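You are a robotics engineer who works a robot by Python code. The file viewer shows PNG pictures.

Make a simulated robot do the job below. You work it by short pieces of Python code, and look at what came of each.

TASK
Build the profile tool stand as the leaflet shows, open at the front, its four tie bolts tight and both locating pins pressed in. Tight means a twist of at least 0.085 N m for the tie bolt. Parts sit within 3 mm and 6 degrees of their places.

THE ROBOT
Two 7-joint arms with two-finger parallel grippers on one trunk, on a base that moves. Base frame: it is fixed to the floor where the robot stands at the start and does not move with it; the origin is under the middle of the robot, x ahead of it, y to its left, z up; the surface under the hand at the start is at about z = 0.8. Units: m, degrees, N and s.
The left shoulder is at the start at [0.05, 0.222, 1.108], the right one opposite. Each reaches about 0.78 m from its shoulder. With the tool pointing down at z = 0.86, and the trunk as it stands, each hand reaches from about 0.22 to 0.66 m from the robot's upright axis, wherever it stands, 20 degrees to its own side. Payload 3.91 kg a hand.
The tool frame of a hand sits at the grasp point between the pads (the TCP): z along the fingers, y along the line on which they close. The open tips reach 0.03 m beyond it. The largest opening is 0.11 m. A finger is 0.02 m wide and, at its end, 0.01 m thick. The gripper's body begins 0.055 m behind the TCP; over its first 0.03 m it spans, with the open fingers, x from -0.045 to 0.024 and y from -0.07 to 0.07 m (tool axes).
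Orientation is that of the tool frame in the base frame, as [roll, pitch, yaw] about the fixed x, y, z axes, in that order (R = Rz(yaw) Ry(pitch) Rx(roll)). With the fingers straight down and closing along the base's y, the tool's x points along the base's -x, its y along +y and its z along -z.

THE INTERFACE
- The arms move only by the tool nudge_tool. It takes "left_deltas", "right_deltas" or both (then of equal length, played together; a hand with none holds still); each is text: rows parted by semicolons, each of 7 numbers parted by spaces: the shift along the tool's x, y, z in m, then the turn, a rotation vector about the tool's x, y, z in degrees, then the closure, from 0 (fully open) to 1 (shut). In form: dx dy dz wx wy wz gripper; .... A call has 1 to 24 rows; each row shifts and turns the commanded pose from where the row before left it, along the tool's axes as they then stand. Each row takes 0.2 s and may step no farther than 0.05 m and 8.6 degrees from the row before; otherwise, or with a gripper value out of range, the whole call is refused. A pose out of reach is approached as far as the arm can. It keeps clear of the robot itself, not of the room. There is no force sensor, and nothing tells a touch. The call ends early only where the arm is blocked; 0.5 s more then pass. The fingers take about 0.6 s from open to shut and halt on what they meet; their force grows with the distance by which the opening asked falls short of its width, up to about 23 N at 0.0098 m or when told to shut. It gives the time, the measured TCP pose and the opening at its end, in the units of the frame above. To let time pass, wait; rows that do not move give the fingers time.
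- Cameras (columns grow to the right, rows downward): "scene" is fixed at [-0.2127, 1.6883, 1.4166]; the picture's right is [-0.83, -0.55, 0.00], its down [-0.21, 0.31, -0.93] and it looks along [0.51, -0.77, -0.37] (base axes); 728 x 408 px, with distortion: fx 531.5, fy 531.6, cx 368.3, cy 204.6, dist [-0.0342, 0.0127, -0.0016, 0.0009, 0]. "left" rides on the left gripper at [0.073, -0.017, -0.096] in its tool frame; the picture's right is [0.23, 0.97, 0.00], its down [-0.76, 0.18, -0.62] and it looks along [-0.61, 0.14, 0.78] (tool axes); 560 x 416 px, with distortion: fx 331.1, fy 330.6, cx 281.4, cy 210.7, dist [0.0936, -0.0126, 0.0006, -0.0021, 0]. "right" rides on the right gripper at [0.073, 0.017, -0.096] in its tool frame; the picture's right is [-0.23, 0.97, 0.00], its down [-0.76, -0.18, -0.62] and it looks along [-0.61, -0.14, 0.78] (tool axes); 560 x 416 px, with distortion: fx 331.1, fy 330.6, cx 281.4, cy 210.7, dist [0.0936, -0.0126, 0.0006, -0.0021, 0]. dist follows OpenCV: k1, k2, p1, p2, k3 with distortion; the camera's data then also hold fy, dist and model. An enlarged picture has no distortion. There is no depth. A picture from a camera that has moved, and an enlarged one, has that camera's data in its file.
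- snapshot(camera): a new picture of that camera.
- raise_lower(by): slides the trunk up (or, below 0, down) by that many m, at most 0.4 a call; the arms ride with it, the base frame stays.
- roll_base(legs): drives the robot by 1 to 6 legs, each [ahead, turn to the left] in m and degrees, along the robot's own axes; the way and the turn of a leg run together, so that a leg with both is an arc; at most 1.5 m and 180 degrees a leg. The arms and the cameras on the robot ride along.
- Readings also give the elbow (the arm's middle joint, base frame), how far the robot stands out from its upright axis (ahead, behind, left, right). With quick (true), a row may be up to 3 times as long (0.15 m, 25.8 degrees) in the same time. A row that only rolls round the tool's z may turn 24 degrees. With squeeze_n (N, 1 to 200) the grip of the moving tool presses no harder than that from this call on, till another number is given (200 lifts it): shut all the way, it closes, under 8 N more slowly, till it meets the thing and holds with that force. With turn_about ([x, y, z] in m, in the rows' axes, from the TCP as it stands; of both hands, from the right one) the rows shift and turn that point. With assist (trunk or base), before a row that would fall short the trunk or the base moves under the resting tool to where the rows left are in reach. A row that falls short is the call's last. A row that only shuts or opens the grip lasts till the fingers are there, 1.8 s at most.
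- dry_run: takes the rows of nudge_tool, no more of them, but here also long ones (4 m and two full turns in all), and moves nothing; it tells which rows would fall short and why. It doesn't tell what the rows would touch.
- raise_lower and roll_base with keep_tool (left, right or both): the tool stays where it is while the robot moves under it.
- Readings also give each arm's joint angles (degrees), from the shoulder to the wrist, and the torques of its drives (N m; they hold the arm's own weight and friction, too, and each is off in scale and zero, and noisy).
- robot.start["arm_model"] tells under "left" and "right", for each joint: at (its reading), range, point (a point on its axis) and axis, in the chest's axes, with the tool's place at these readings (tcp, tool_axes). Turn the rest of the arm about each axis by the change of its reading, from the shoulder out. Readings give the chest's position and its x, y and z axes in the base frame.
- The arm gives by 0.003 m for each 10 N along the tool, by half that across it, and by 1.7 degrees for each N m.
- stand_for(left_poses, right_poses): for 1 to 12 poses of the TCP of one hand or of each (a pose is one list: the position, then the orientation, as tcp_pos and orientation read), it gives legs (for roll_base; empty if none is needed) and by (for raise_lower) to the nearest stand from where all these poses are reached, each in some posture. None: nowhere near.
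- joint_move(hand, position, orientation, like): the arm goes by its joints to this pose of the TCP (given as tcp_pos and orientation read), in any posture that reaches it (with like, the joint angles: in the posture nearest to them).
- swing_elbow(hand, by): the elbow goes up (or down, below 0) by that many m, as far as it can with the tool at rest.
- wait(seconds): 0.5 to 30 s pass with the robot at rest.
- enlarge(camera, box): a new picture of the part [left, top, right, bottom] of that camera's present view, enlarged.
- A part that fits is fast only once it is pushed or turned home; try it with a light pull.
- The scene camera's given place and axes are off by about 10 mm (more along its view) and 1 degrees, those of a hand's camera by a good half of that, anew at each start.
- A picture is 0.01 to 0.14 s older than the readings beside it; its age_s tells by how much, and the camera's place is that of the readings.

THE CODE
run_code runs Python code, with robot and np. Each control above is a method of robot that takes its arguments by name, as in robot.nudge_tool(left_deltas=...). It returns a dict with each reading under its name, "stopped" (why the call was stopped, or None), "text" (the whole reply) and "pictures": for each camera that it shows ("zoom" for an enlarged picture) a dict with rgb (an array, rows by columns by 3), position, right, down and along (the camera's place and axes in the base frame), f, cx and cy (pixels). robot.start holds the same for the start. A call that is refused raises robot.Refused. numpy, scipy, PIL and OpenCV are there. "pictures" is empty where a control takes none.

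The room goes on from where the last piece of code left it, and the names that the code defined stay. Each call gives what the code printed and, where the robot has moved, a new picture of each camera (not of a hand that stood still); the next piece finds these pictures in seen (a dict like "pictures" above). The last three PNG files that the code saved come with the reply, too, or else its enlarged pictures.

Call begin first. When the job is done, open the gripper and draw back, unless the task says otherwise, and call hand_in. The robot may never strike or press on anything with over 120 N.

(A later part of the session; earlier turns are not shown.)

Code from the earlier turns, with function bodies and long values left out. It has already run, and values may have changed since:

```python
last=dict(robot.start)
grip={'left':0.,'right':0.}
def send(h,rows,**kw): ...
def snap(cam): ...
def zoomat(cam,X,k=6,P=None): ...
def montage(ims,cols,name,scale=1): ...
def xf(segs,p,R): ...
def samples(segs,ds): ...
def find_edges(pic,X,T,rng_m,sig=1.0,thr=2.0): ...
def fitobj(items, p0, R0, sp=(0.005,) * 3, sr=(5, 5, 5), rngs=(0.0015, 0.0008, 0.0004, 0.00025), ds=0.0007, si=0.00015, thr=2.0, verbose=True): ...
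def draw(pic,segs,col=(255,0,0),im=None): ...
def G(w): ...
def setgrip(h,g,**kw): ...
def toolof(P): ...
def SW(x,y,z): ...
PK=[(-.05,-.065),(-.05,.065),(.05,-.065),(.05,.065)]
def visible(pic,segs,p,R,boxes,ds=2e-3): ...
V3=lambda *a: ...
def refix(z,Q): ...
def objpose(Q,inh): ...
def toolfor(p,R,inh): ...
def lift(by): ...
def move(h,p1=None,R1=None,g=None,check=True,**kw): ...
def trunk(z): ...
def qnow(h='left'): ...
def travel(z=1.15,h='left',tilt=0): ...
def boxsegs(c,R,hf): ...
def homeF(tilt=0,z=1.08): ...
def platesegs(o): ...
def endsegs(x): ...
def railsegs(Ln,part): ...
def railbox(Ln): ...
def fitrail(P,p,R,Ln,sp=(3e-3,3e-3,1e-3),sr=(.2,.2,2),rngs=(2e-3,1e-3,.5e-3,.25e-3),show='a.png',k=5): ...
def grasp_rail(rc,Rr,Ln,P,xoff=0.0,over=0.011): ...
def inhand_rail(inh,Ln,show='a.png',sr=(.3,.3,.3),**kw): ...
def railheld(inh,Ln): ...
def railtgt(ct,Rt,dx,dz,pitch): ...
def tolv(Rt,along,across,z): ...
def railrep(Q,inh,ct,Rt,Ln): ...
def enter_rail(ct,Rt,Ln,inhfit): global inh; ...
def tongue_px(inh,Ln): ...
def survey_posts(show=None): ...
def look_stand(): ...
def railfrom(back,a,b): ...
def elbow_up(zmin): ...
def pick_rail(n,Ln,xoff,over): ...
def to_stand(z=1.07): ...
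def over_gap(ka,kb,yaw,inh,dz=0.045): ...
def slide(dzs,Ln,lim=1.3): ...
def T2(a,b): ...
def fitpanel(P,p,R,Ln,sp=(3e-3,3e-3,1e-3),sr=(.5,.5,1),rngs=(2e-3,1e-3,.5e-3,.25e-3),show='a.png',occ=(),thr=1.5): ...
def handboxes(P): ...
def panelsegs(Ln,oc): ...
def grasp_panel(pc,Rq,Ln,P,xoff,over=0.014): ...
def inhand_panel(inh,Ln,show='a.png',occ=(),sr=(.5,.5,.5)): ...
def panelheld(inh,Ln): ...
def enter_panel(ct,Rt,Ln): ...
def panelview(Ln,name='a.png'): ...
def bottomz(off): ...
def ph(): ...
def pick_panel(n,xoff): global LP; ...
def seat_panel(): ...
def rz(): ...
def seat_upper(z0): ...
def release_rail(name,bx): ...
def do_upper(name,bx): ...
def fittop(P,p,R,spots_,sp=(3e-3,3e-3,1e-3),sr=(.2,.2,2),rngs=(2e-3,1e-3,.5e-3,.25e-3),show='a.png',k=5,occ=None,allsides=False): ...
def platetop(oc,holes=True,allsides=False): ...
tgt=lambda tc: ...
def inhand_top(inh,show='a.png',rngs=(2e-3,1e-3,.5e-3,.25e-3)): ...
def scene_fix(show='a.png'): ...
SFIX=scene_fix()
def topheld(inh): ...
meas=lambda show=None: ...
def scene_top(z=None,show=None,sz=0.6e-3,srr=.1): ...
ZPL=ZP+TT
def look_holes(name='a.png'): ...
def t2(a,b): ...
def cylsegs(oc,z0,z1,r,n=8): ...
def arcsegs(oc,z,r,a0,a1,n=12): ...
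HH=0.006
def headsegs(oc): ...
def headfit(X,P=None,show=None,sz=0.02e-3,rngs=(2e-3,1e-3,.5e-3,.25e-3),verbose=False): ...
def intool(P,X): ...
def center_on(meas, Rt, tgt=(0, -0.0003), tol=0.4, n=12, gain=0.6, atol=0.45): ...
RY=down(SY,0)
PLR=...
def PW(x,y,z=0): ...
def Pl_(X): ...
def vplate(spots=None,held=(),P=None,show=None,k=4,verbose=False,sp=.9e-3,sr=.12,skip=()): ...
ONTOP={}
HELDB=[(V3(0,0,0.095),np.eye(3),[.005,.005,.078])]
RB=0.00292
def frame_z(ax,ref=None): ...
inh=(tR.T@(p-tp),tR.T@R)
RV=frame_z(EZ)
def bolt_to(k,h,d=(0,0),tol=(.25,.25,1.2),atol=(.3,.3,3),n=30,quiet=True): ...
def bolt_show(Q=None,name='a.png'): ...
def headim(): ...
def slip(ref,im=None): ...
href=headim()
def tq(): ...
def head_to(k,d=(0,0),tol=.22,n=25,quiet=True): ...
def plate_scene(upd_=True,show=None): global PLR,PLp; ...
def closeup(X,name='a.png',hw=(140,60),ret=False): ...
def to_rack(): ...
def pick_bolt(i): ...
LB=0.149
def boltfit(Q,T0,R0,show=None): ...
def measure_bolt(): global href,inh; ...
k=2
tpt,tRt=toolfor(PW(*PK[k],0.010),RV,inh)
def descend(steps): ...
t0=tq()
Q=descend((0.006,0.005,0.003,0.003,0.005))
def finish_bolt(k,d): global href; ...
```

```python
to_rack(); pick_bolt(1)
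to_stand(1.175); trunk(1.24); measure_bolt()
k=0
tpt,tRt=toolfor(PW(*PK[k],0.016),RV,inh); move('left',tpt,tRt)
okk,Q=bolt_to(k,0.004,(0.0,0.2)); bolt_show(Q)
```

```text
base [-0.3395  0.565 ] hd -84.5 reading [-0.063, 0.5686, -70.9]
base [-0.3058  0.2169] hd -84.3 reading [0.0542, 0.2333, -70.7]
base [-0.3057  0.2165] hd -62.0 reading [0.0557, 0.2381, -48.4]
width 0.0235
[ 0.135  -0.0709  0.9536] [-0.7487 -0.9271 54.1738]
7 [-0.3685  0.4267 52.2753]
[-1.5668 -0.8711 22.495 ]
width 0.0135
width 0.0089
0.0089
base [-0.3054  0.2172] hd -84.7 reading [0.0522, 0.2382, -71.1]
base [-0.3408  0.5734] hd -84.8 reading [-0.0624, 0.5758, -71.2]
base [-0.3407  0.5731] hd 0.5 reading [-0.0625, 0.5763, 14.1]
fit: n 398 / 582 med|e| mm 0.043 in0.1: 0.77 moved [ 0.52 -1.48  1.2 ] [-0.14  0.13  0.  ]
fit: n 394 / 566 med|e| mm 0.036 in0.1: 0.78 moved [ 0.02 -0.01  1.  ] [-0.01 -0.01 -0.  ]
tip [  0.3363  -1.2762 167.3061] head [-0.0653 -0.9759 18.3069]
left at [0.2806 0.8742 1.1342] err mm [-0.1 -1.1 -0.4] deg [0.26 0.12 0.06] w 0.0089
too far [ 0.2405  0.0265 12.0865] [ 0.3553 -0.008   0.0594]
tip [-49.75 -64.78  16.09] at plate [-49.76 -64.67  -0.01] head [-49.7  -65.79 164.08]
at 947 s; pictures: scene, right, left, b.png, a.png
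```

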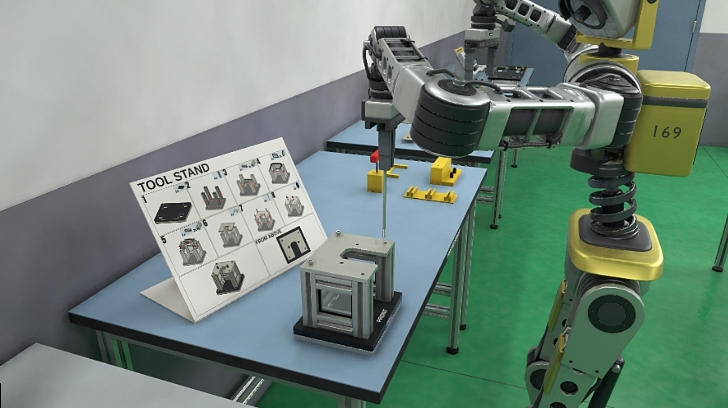

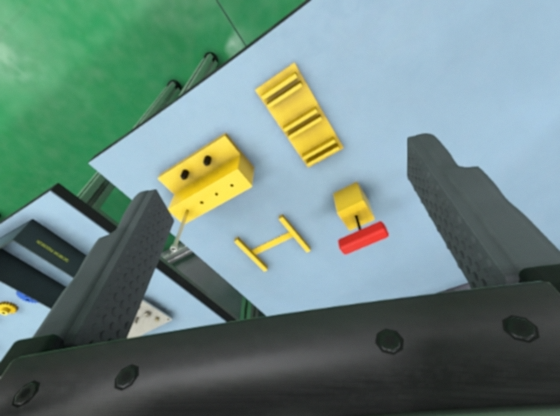

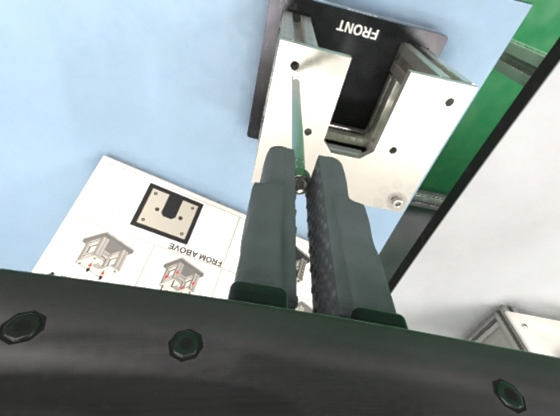

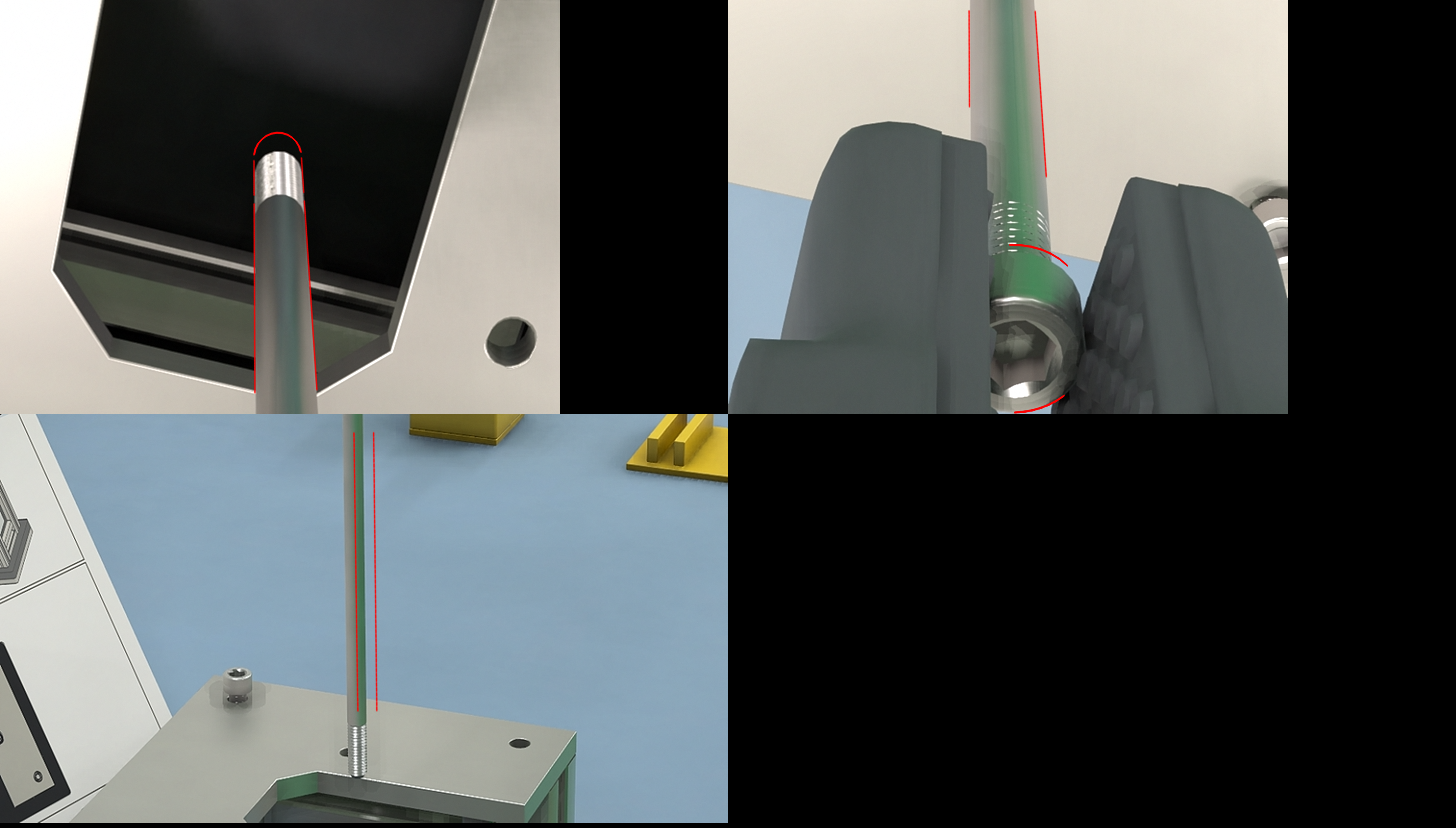

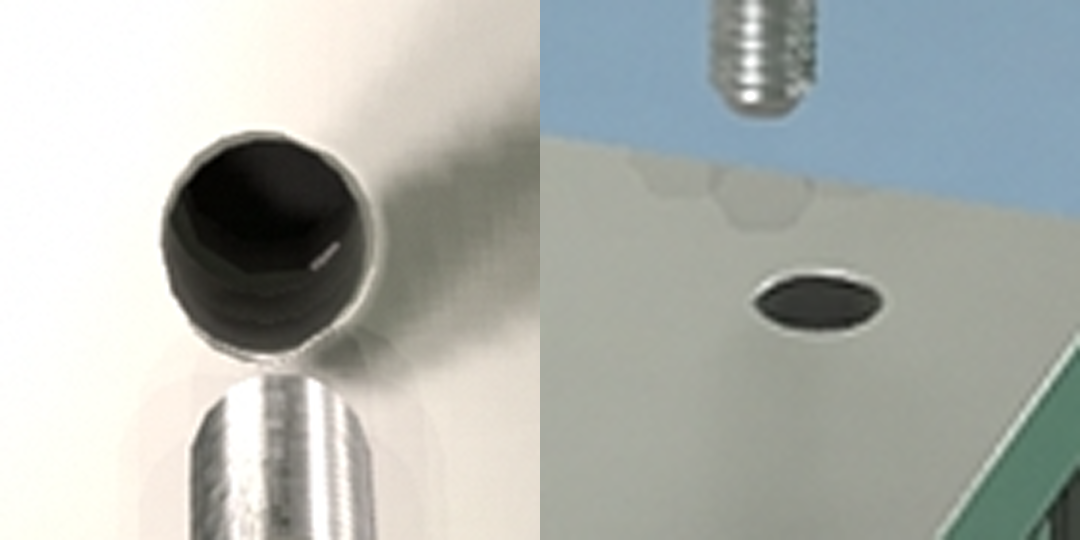

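```python
def measure_bolt(x0s=(-0.003,0.0,0.003)):
    global inh,href
    move('left',SW(-0.02,0.0,ZPL+0.186),RY,verbose=False)
    Q=vplate(held=HELDB); tp,tR=toolof(Q); best=None
    zt=refix(zoomat('left',tp+tR@[0,0,0.165],6,Q),Q)
    for x0 in x0s:
        p,R=tp+tR@[x0,0.0,0.1695],frame_z(-tR[:,2])
        for j in range(2): p,R=boltfit(Q,p,R)
        oc=R.T@(Q['position']-p); Pp,Tt=samples(arcsegs(oc,0,RB,-60,60),0.4e-3); uv,n,g,sc=find_edges(zt,Pp@R.T+p,Tt@R.T,0.3e-3,thr=8)
        print(x0,g.mean(),(tR.T@(p-tp)*1000).round(2))
        if best is None or g.mean()>best[0]: best=(g.mean(),p,R)
    p,R=boltfit(Q,best[1],best[2],'b.png')
    R=frame_z(R[:,2]); inh=(tR.T@(p-tp),tR.T@R); print('tip',inh[0]*1000,'head',(inh[0]+inh[1][:,2]*LB)*1000)
    href=headim()
measure_bolt((-0.003,-0.0015))
```

```text
fit: n 547 / 560 med|e| mm 0.063 in0.1: 0.83 moved [-0.05 -0.35 -2.08] [-0.13  0.03  0.  ]
fit: n 559 / 563 med|e| mm 0.060 in0.1: 0.84 moved [ 0.    0.02 -0.01] [ 0.02 -0.   -0.  ]
-0.003 1.0 [ -2.86  -0.32 171.58]
fit: n 574 / 574 med|e| mm 0.061 in0.1: 0.80 moved [ 1.4  -0.02 -2.14] [-0.15  0.05 -0.  ]
fit: n 560 / 563 med|e| mm 0.058 in0.1: 0.84 moved [0.01 0.04 0.06] [ 0.03 -0.02 -0.  ]
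-0.0015 1.0 [ -2.86  -0.32 171.58]
fit: n 559 / 563 med|e| mm 0.059 in0.1: 0.85 moved [-0. -0.  0.] [-0.  0. -0.]
tip [ -2.8612  -0.3206 171.5801] head [-3.0017 -0.0535 22.5804]
at 948 s; pictures: scene, left, b.png
```

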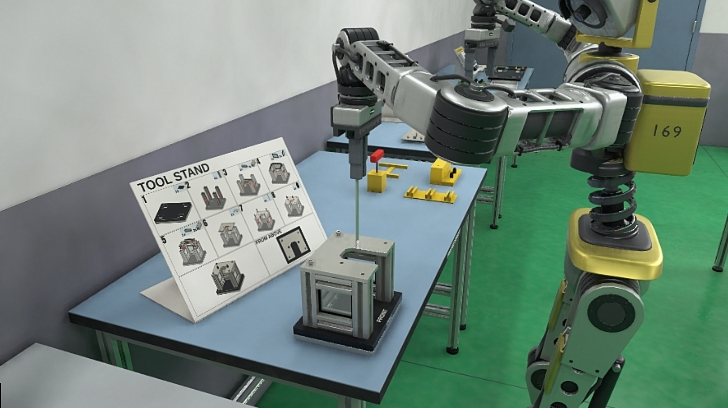

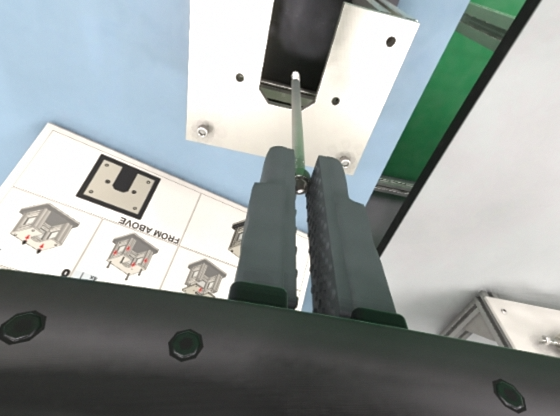

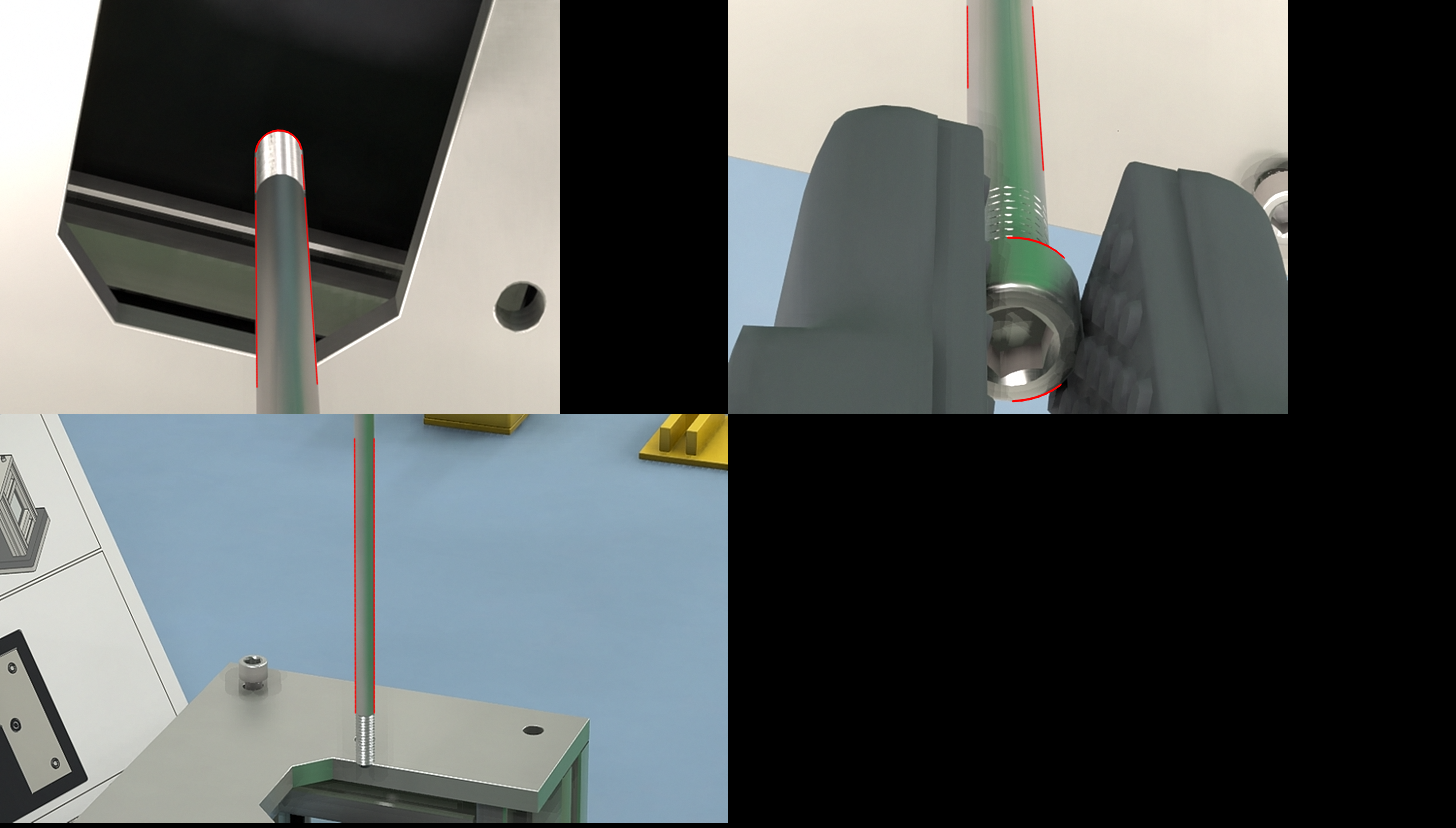

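```python
k=0
tpt,tRt=toolfor(PW(*PK[k],0.009),RV,inh); move('left',tpt,tRt)
okk,Q=bolt_to(k,0.003,(0.15,0.2)); bolt_show(Q)
```

```text
left at [0.2786 0.8711 1.1325] err mm [ 0.5 -2.7  0.6] deg [-0.04  0.15 -0.04] w 0.0089
servo failed [-0.04 -0.46 -0.21] [ 0.12 -0.01 -0.06]
tip [-49.89 -65.26   2.79] at plate [-49.89 -65.25  -0.02] head [-49.85 -65.65 150.79]
at 962 s; pictures: scene, left, a.png
```

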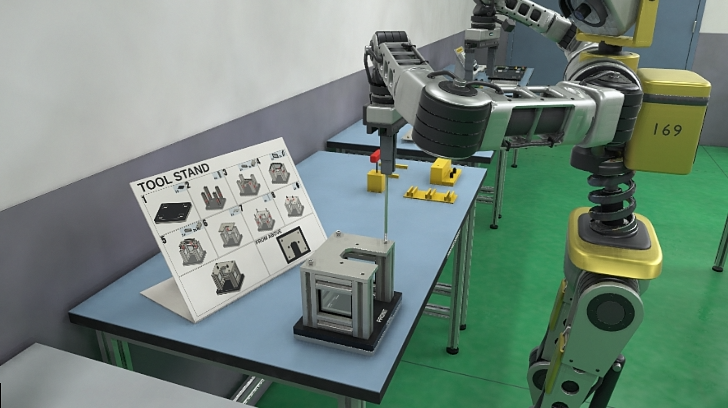

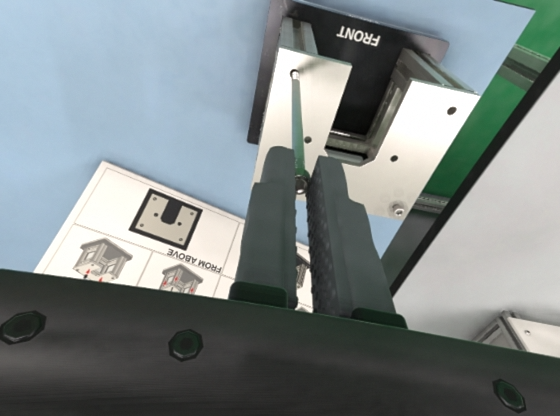

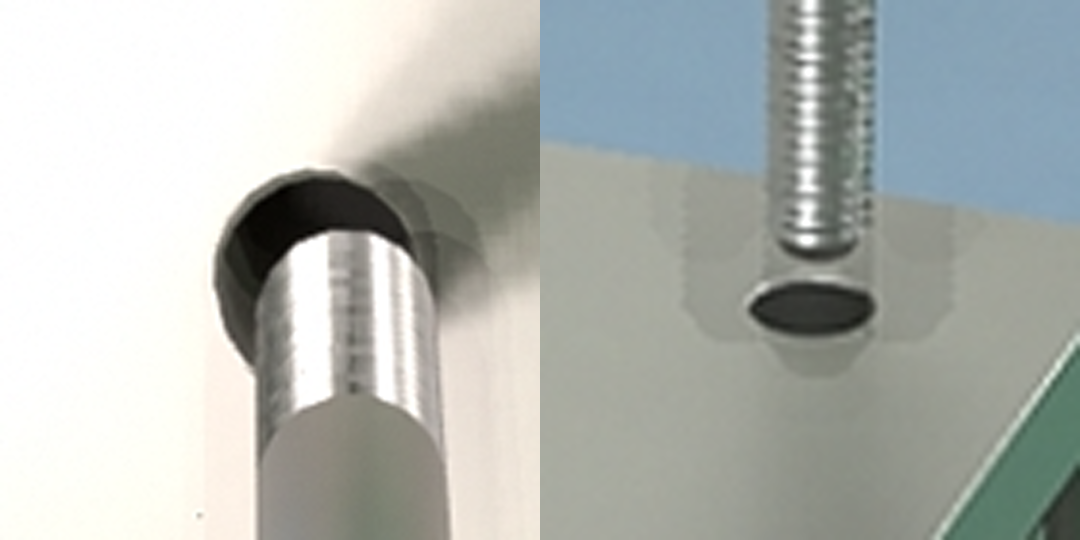

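```python
okk,Q=bolt_to(k,0.003,(0.15,0.1),tol=(.33,.33,1.3),atol=(.35,.35,3),quiet=False); bolt_show()
```

```text
[-0.09  0.88  0.04] [ 0.13 -0.04 -0.03]
[-0.02  0.4  -0.14] [ 0.16  0.   -0.01]
[-0.07  0.33 -0.18] [ 0.17  0.01 -0.02]
[ 0.18 -0.64  0.51] [ 0.17  0.01 -0.07]
[0.1  0.28 0.77] [ 0.12 -0.02 -0.01]
servo ok 4 [0.1  0.28 0.77] [ 0.12 -0.02 -0.01]
tip [-49.75 -64.63   3.78] at plate [-49.75 -64.62  -0.01] head [-49.73 -65.01 151.78]
at 963 s; pictures: scene, a.png
```

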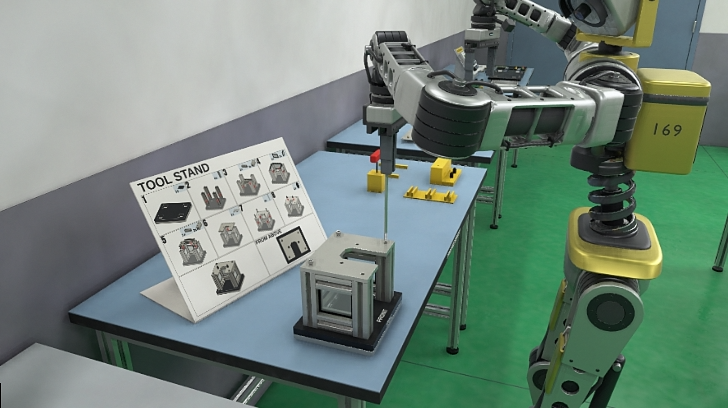

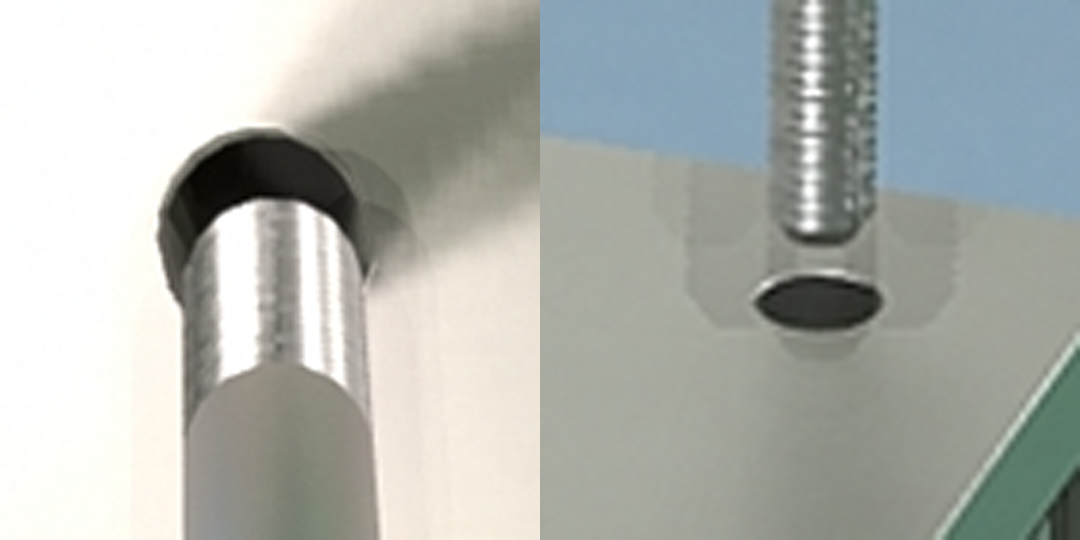

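```python
href=headim(); t0=tq(); Q=descend((0.006,0.005,0.003,0.003,0.005)); bolt_show(Q); plate_scene(False)
```

```text
[-50.18 -64.55  -1.89] [-49.99 -64.93 144.11] (0, 0, 1.0) [ 0.2 -0.9 -0.1 -0.4 -0.1  0.   0. ]
[-49.93 -64.65  -7.23] [-49.9  -65.1  138.77] (0, 0, 1.0) [ 0.1 -0.7 -0.2 -0.4 -0.1  0.1  0. ]
[-49.85 -64.65 -10.83] [-49.87 -65.21 135.16] (0, 0, 0.99) [ 0.   0.  -0.1 -0.1 -0.1  0.1  0. ]
[-49.54 -65.   -12.8 ] [-49.65 -65.31 133.2 ] (0, 0, 0.98) [ 0.4  0.1 -0.1 -0.2 -0.   0.   0. ]
[-49.86 -64.77 -17.94] [-49.83 -65.09 128.06] (0, 0, 0.98) [ 0.2 -0.8 -0.2 -0.3 -0.1  0.1  0. ]
tip [-49.86 -64.77 -17.94] at plate [-49.86 -64.81  -0.01] head [-49.83 -65.09 130.06]
fit: n 1214 / 1227 med|e| mm 0.051 in0.1: 0.79 moved [ 0.01 -0.01  0.02] [ 0.01 -0.   -0.  ]
plate [ 0.04 -0.23  0.1 ] [-0.02 -0.03 -0.  ]
at 967 s; pictures: scene, right, left, a.png
```

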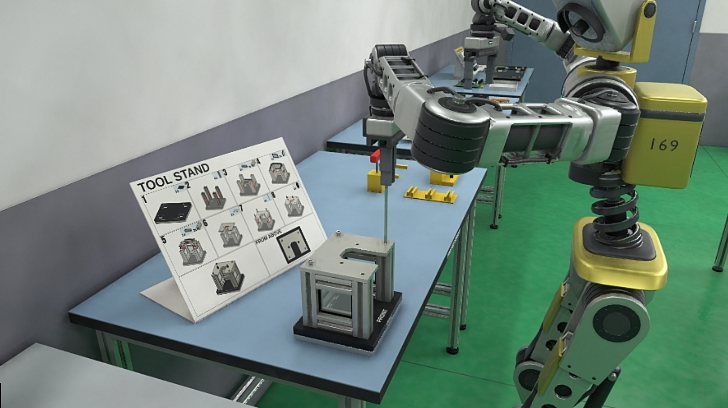

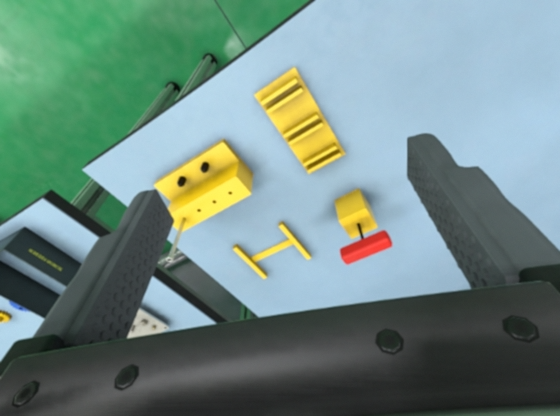

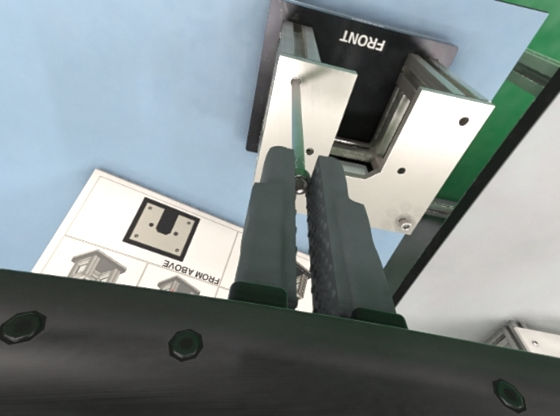

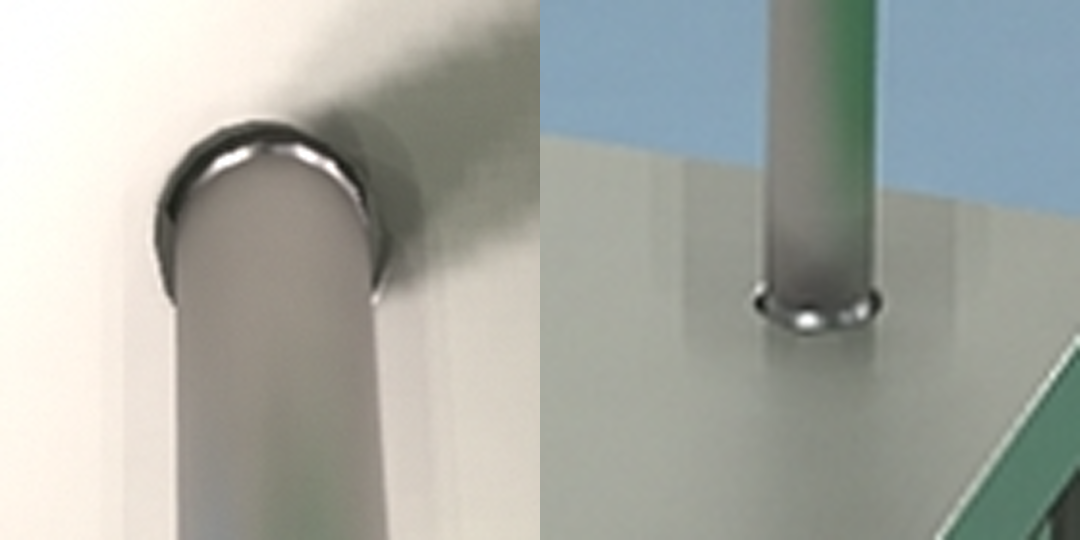

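```python
finish_bolt(0,(0.15,0.1))
```

```text
head 0 [ 0.03 -0.19]
[-49.75 -65.07 -42.65] [-49.91 -65.29 103.34] (0, 0, 0.99) [-0.  -0.1 -0.3 -0.  -0.1  0.1  0.1]
[-49.7  -64.82 -73.02] [-49.68 -65.2   72.98] (0, 0, 0.96) [ 0.  -0.6 -0.4 -0.1 -0.1  0.1  0. ]
[ -49.41  -65.1  -102.72] [-49.52 -65.24  43.28] (0, 0, 0.95) [-0.  -0.7 -0.4  0.  -0.1  0.1  0.1]
[ -49.11  -64.64 -125.04] [-49.35 -65.14  20.95] (0, 0, 0.97) [ 0.  -0.6 -0.3 -0.1 -0.1  0.1  0. ]
finger gap 16.52676839930768
(0, 0, 0.96)
width 0.0185
fit: n 1168 / 1169 med|e| mm 0.055 in0.1: 0.76 moved [-0.   -0.    0.02] [ 0.02 -0.01  0.  ]
plate [ 0.03 -0.22  0.1 ] [-0.02 -0.04  0.  ]
at 974 s; pictures: scene, right, left, a.png
```

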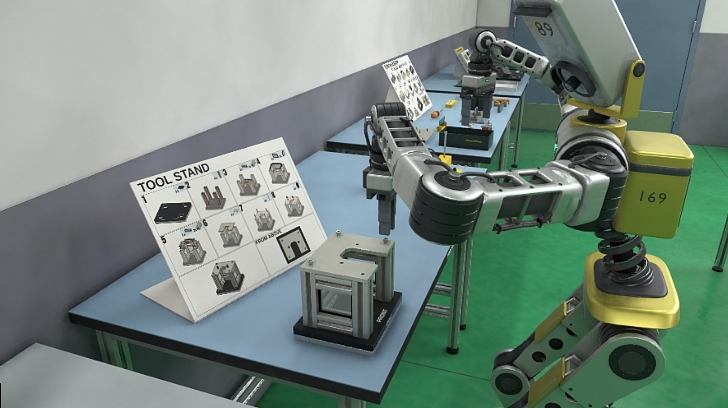

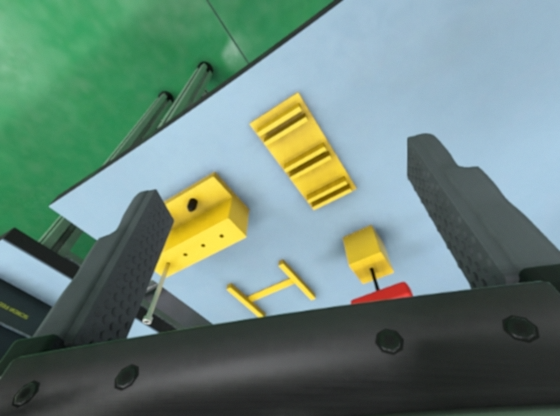

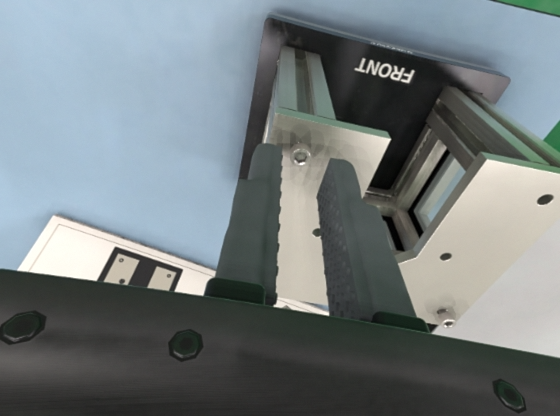

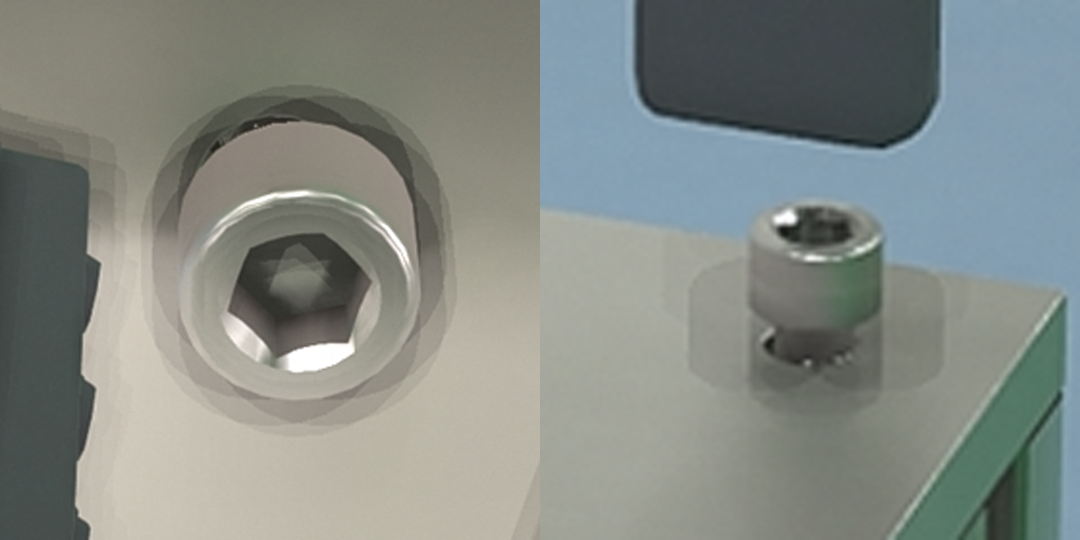

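```python
to_rack(); pick_bolt(0)
to_stand(1.175); trunk(1.24); measure_bolt()
k=1
tpt,tRt=toolfor(PW(*PK[k],0.009),RV,inh); move('left',tpt,tRt)
okk,Q=bolt_to(k,0.003,(0.0,0.25),tol=(.3,.3,1.3),atol=(.35,.35,3)); bolt_show()
```

```text
base [-0.3401  0.5731] hd -85.9 reading [-0.0612, 0.5746, -72.3]
base [-0.3145  0.2199] hd -86.2 reading [0.0425, 0.235, -72.6]
base [-0.3143  0.2204] hd -61.7 reading [0.0451, 0.2383, -48.1]
width 0.0235
[ 0.135  -0.1041  0.9536] [-1.4114 -1.7279 53.1365]
2 [-0.8096 -0.5691 51.7643]
[-0.8879 -0.05   22.3965]
width 0.0137
width 0.0085
0.0085
base [-0.315   0.2221] hd -85.8 reading [0.044, 0.2393, -72.2]
base [-0.3415  0.5674] hd -85.8 reading [-0.0616, 0.5722, -72.2]
base [-0.3416  0.5679] hd 2.5 reading [-0.0586, 0.5709, 16.1]
fit: n 536 / 556 med|e| mm 0.041 in0.1: 0.76 moved [-2.22  0.18  5.26] [ 0.24  0.2  -0.  ]
fit: n 527 / 540 med|e| mm 0.060 in0.1: 0.79 moved [-0.03  0.06 -0.55] [ 0.02  0.04 -0.  ]
-0.003 0.4166666666666667 [ -0.87   0.75 164.79]
fit: n 573 / 578 med|e| mm 0.066 in0.1: 0.81 moved [ 0.67  0.99 -1.14] [ 0.3   0.21 -0.  ]
fit: n 570 / 573 med|e| mm 0.057 in0.1: 0.90 moved [-0.01  0.    0.04] [-0.  0.  0.]
0.0 1.0 [ -0.88   0.82 170.6 ]
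fit: n 379 / 597 med|e| mm 0.069 in0.1: 0.56 moved [-1.67 -1.12  4.47] [0.43 0.35 0.  ]
fit: n 366 / 569 med|e| mm 0.029 in0.1: 0.66 moved [ 0.17 -0.19  0.82] [-0.1  -0.08 -0.  ]
0.003 0.0 [  4.77  -0.94 164.21]
fit: n 570 / 573 med|e| mm 0.060 in0.1: 0.91 moved [ 0. -0. -0.] [-0. -0.  0.]
tip [ -0.8798   0.8153 170.6055] head [-1.2382 -0.0842 21.6086]
left at [0.2466 1.003  1.131 ] err mm [-2.2  2.4  0.1] deg [ 0.04  0.05 -0.12] w 0.0085
servo ok 7 [ 0.07  0.21 -0.14] [0.14 0.08 0.08]
tip [-49.93  65.47   2.85] at plate [-49.93  65.47   0.06] head [-49.61  65.06 150.85]
at 1014 s; pictures: scene, right, left, b.png, a.png
```

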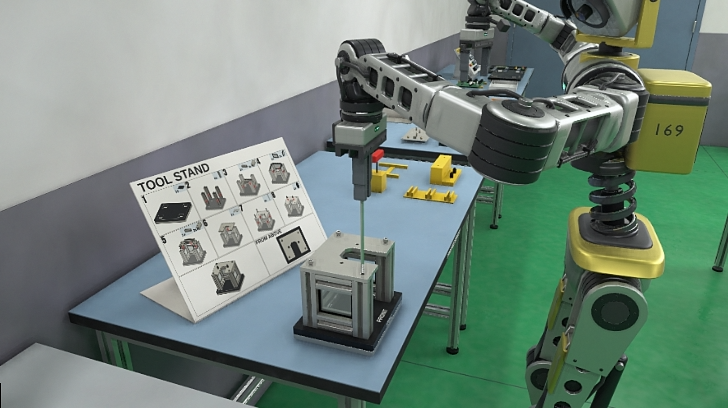

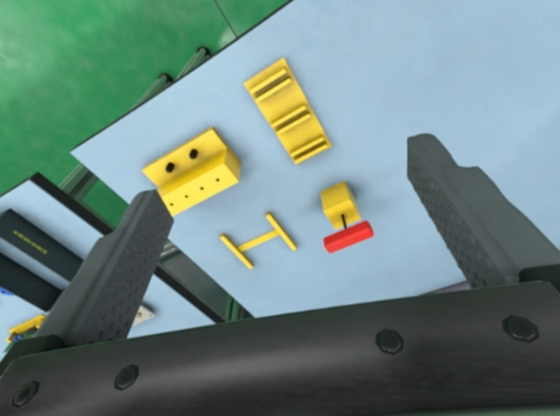

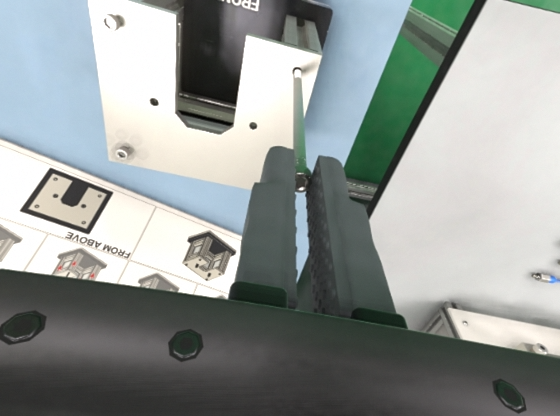

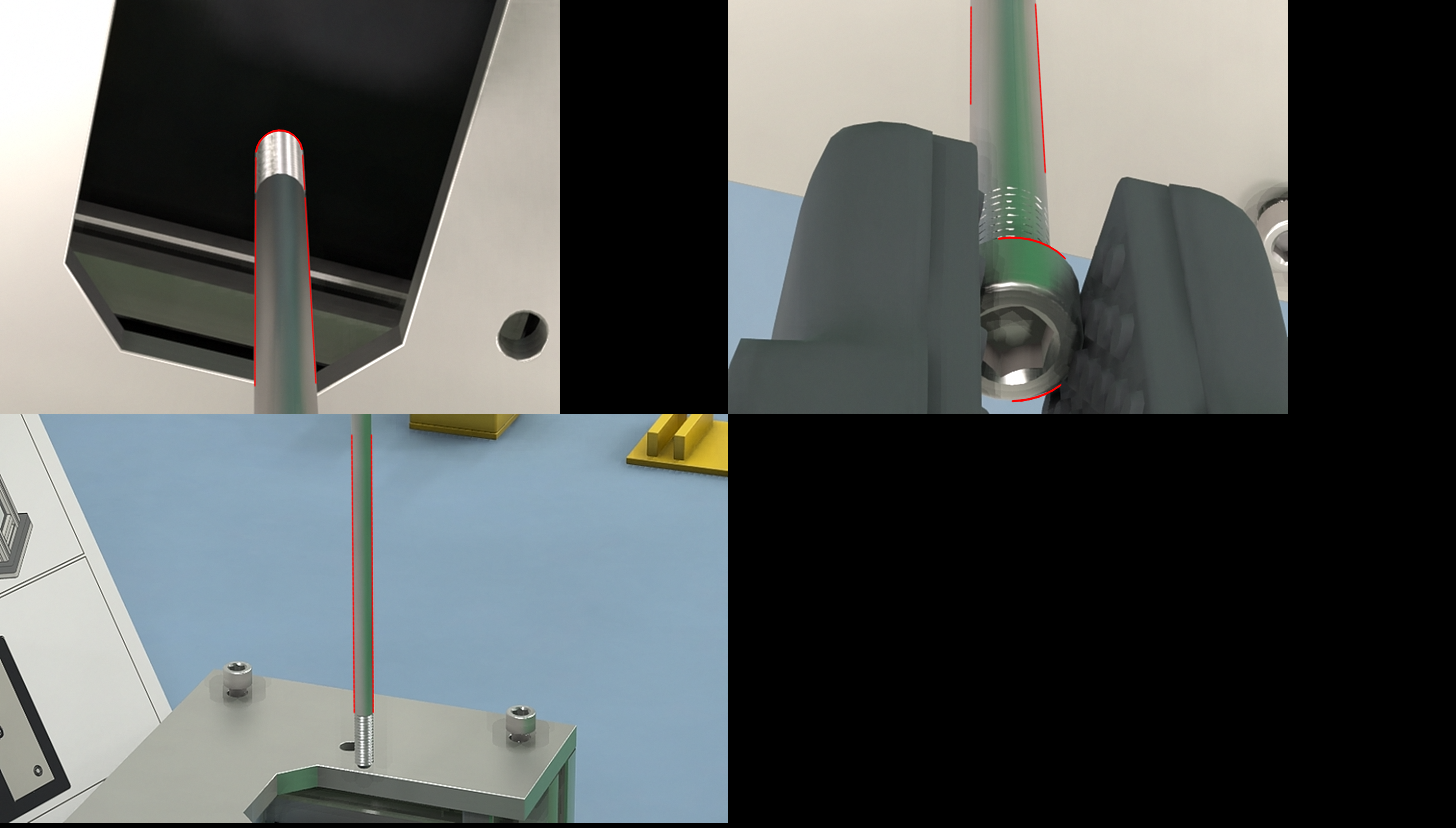

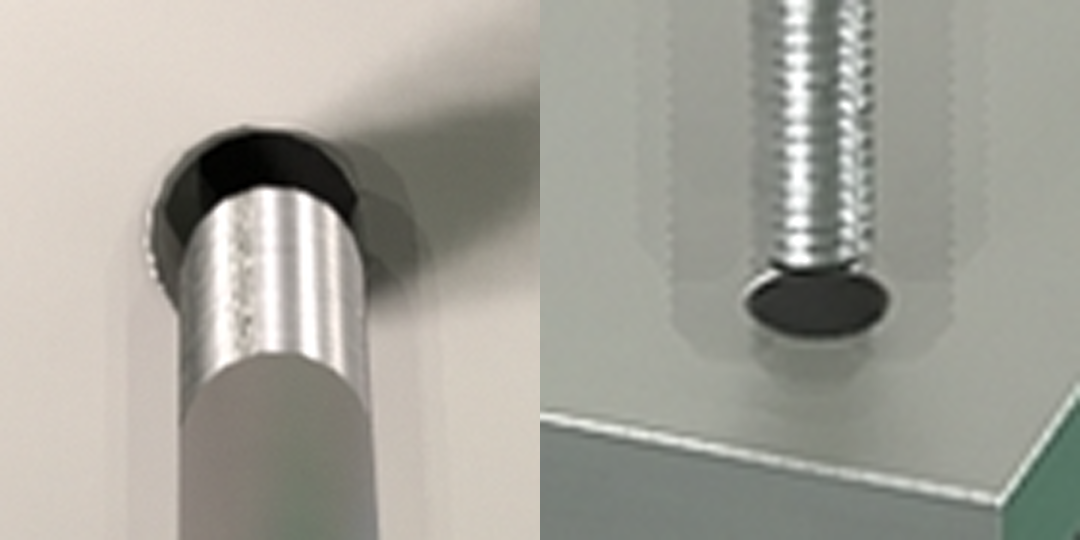

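```python
href=headim(); t0=tq(); Q=descend((0.005,0.004,0.002,0.002,0.002,0.005)); bolt_show(Q); plate_scene(False)
```

```text
[-49.49  65.31  -1.84] [-49.11  64.86 144.16] (0, 0, 1.0) [-0.7 -0.2 -0.3  0.1 -0.1  0.2 -0. ]
[-49.54  65.21  -5.8 ] [-49.27  64.81 140.19] (0, 0, 1.0) [-0.1 -0.3 -0.3  0.  -0.1  0.1 -0. ]
[-49.4   65.19  -7.57] [-49.25  64.86 138.43] (0, 0, 1.0) [-0.1 -0.1 -0.4  0.1 -0.1  0.1 -0. ]
[-49.3   65.38  -9.82] [-48.8   64.91 136.18] (0, 0, 0.99) [-0.6  0.6 -0.2  0.4 -0.   0.2 -0. ]
[-49.38  65.35 -12.13] [-49.02  64.95 133.87] (0, 0, 0.98) [-0.7  0.6 -0.3  0.4 -0.1  0.2 -0. ]
[-49.46  65.42 -16.73] [-49.16  65.1  129.27] (0, 0, 0.98) [-0.7 -0.1 -0.3  0.4 -0.1  0.2 -0. ]
tip [-49.46  65.42 -16.73] at plate [-49.43  65.38   0.06] head [-49.16  65.1  131.27]
fit: n 1137 / 1169 med|e| mm 0.047 in0.1: 0.81 moved [-0.02  0.04  0.02] [ 0.01 -0.   -0.01]
plate [ 0.02 -0.18  0.12] [-0.02 -0.04 -0.01]
at 1018 s; pictures: scene, right, left, a.png
```

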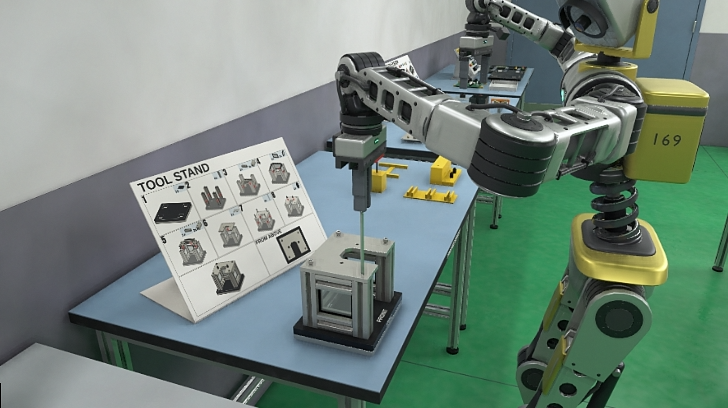

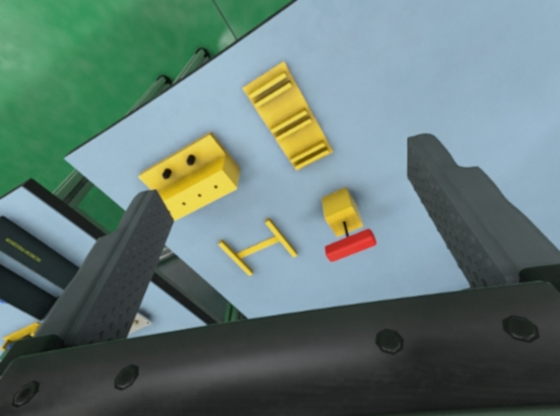

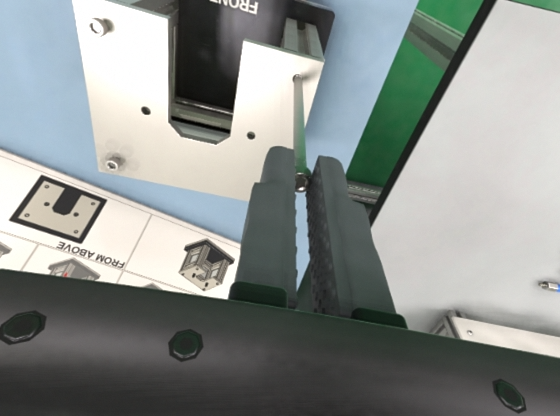

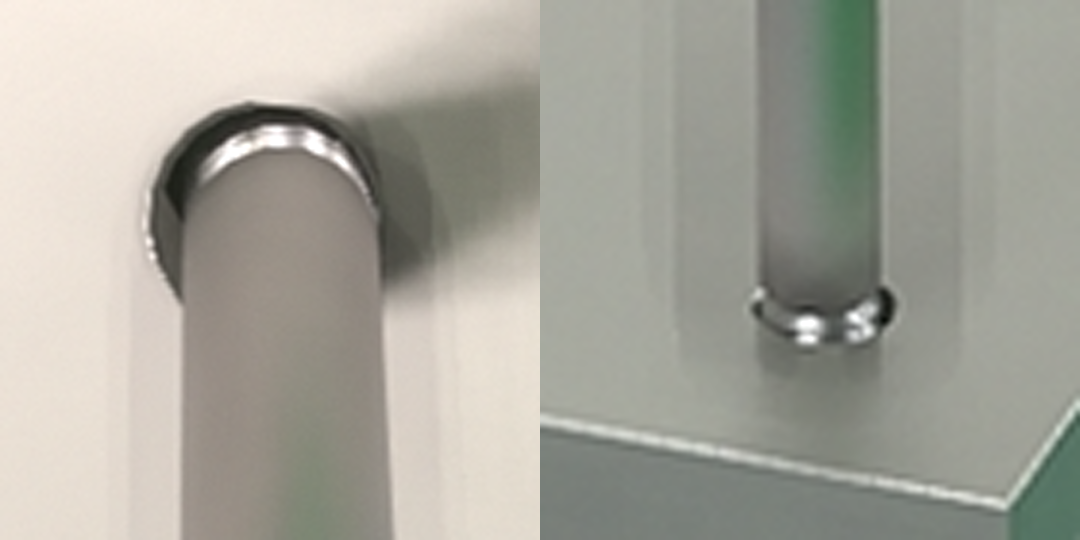

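```python
finish_bolt(1,(-0.15,0.2))
```

```text
head 10 [0.14 0.29]
[-50.55  65.92 -41.46] [-50.07  65.62 104.54] (0, 0, 0.98) [-0.8  0.2 -0.4  0.4 -0.1  0.2 -0. ]
[-50.83  66.02 -71.72] [-50.48  65.68  74.28] (0, 0, 0.98) [-0.8  0.4 -0.5  0.6 -0.1  0.2 -0. ]
[ -50.54   65.94 -101.87] [-50.36  65.81  44.13] (0, 0, 0.99) [-0.8  0.1 -0.5  0.4 -0.2  0.2 -0. ]
[ -50.64   66.09 -124.15] [-50.3   65.65  21.85] (0, 0, 0.95) [-0.8  0.6 -0.4  0.4 -0.1  0.2 -0.1]
finger gap 16.459822135893955
(0, 0, 0.92)
width 0.0186
fit: n 731 / 733 med|e| mm 0.045 in0.1: 0.85 moved [-0.03  0.02  0.02] [-0.   -0.01 -0.02]
plate [ 0.01 -0.2   0.12] [-0.03 -0.05 -0.02]
at 1029 s; pictures: scene, right, left, a.png
```

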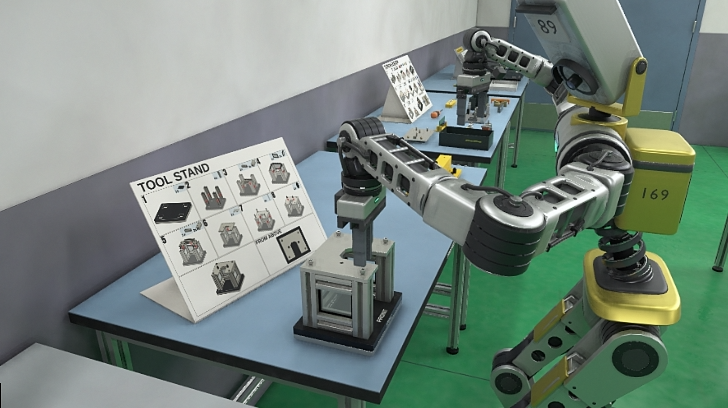

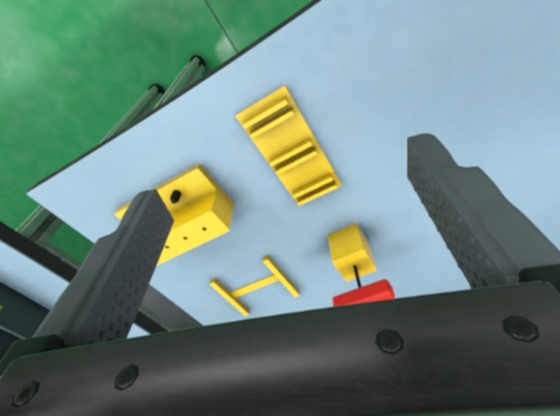

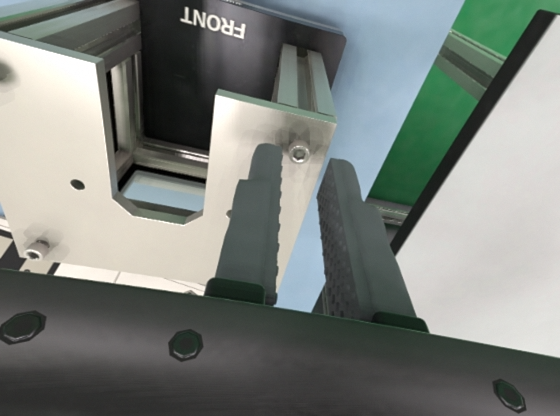

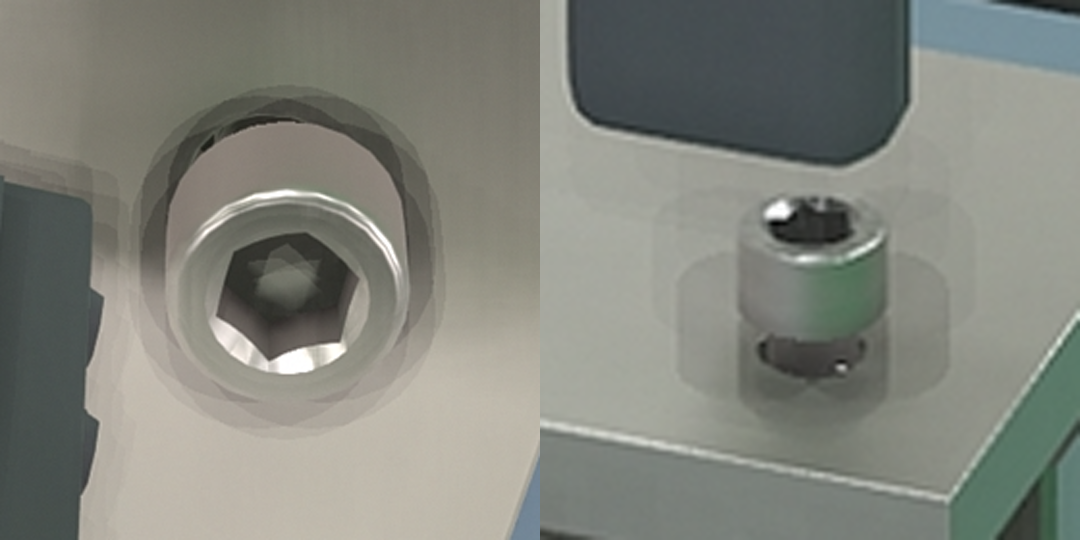

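```python
print(qnow(),last["left joints allow a turn about the tool's z of"])
def spin(deg,g=None,dz=0,per=20,**kw):
    n=int(np.ceil(abs(deg)/per)); g=grip['left'] if g is None else g
    return send('left',[[0,0,dz/n,0,0,deg/n,g]]*n,**kw)
HZ={k:0.010 for k in range(4)}
def head_meas(k,show=None,hz=None):
    # head top centre, in true plate-registered coordinates, and the registered picture
    Q=vplate(spots=PK+[(0,.04),(0,-.04)])
    X,_=headfit(PW(*PK[k],HZ[k] if hz is None else hz),Q,show=show,rngs=(1e-3,.6e-3,.3e-3)); return X,Q
rec=[]
def probe():
    X,Q=head_meas(1); tp,tR=toolof(Q); rec.append((tp,tR,X)); print(qnow().round(1),'tcp',(Pl_(tp)*1000).round(2),'head',(Pl_(X)*1000).round(2),'tilt',np.degrees(PLR.T@tR[:,2])[:2].round(2))
probe()
for d in (60,-60,-60,-60):
    spin(d); probe()
print(last["left joints allow a turn about the tool's z of"])
```

```text
[  94.2   66.8  -80.9  104.5   95.1 -101.9   36.2] [200.0, -130.0]
[  94.2   66.8  -80.9  104.5   95.1 -101.9   36.2] tcp [-51.51  66.02  54.44] head [-49.9  65.2  10. ] tilt [-0.01 -0.21]
[  92.4   66.9  -78.9  104.8   94.6 -102.2  -24. ] tcp [-51.9   66.06  54.92] head [-50.78  65.71  10.  ] tilt [ 0.21 -0.4 ]
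[  91.    66.8  -78.   105.    93.7 -102.2   36.5] tcp [-51.67  65.95  55.18] head [-49.86  65.24  10.  ] tilt [ 0.04 -0.03]
[  89.2   67.   -76.8  105.3   93.1 -101.7   96.5] tcp [-51.94  65.66  54.51] head [-50.4   65.71  10.  ] tilt [ 0.21 -0.27]
[  87.7   66.8  -75.   105.3   92.6 -102.5  156.5] tcp [-51.94  66.05  52.58] head [-50.49  65.75  10.  ] tilt [ 0.03 -0.21]
[320.0, -10.0]
at 1033 s; pictures: scene, left, 4214_zoom.png, 4215_zoom.png, 4216_zoom.png
```

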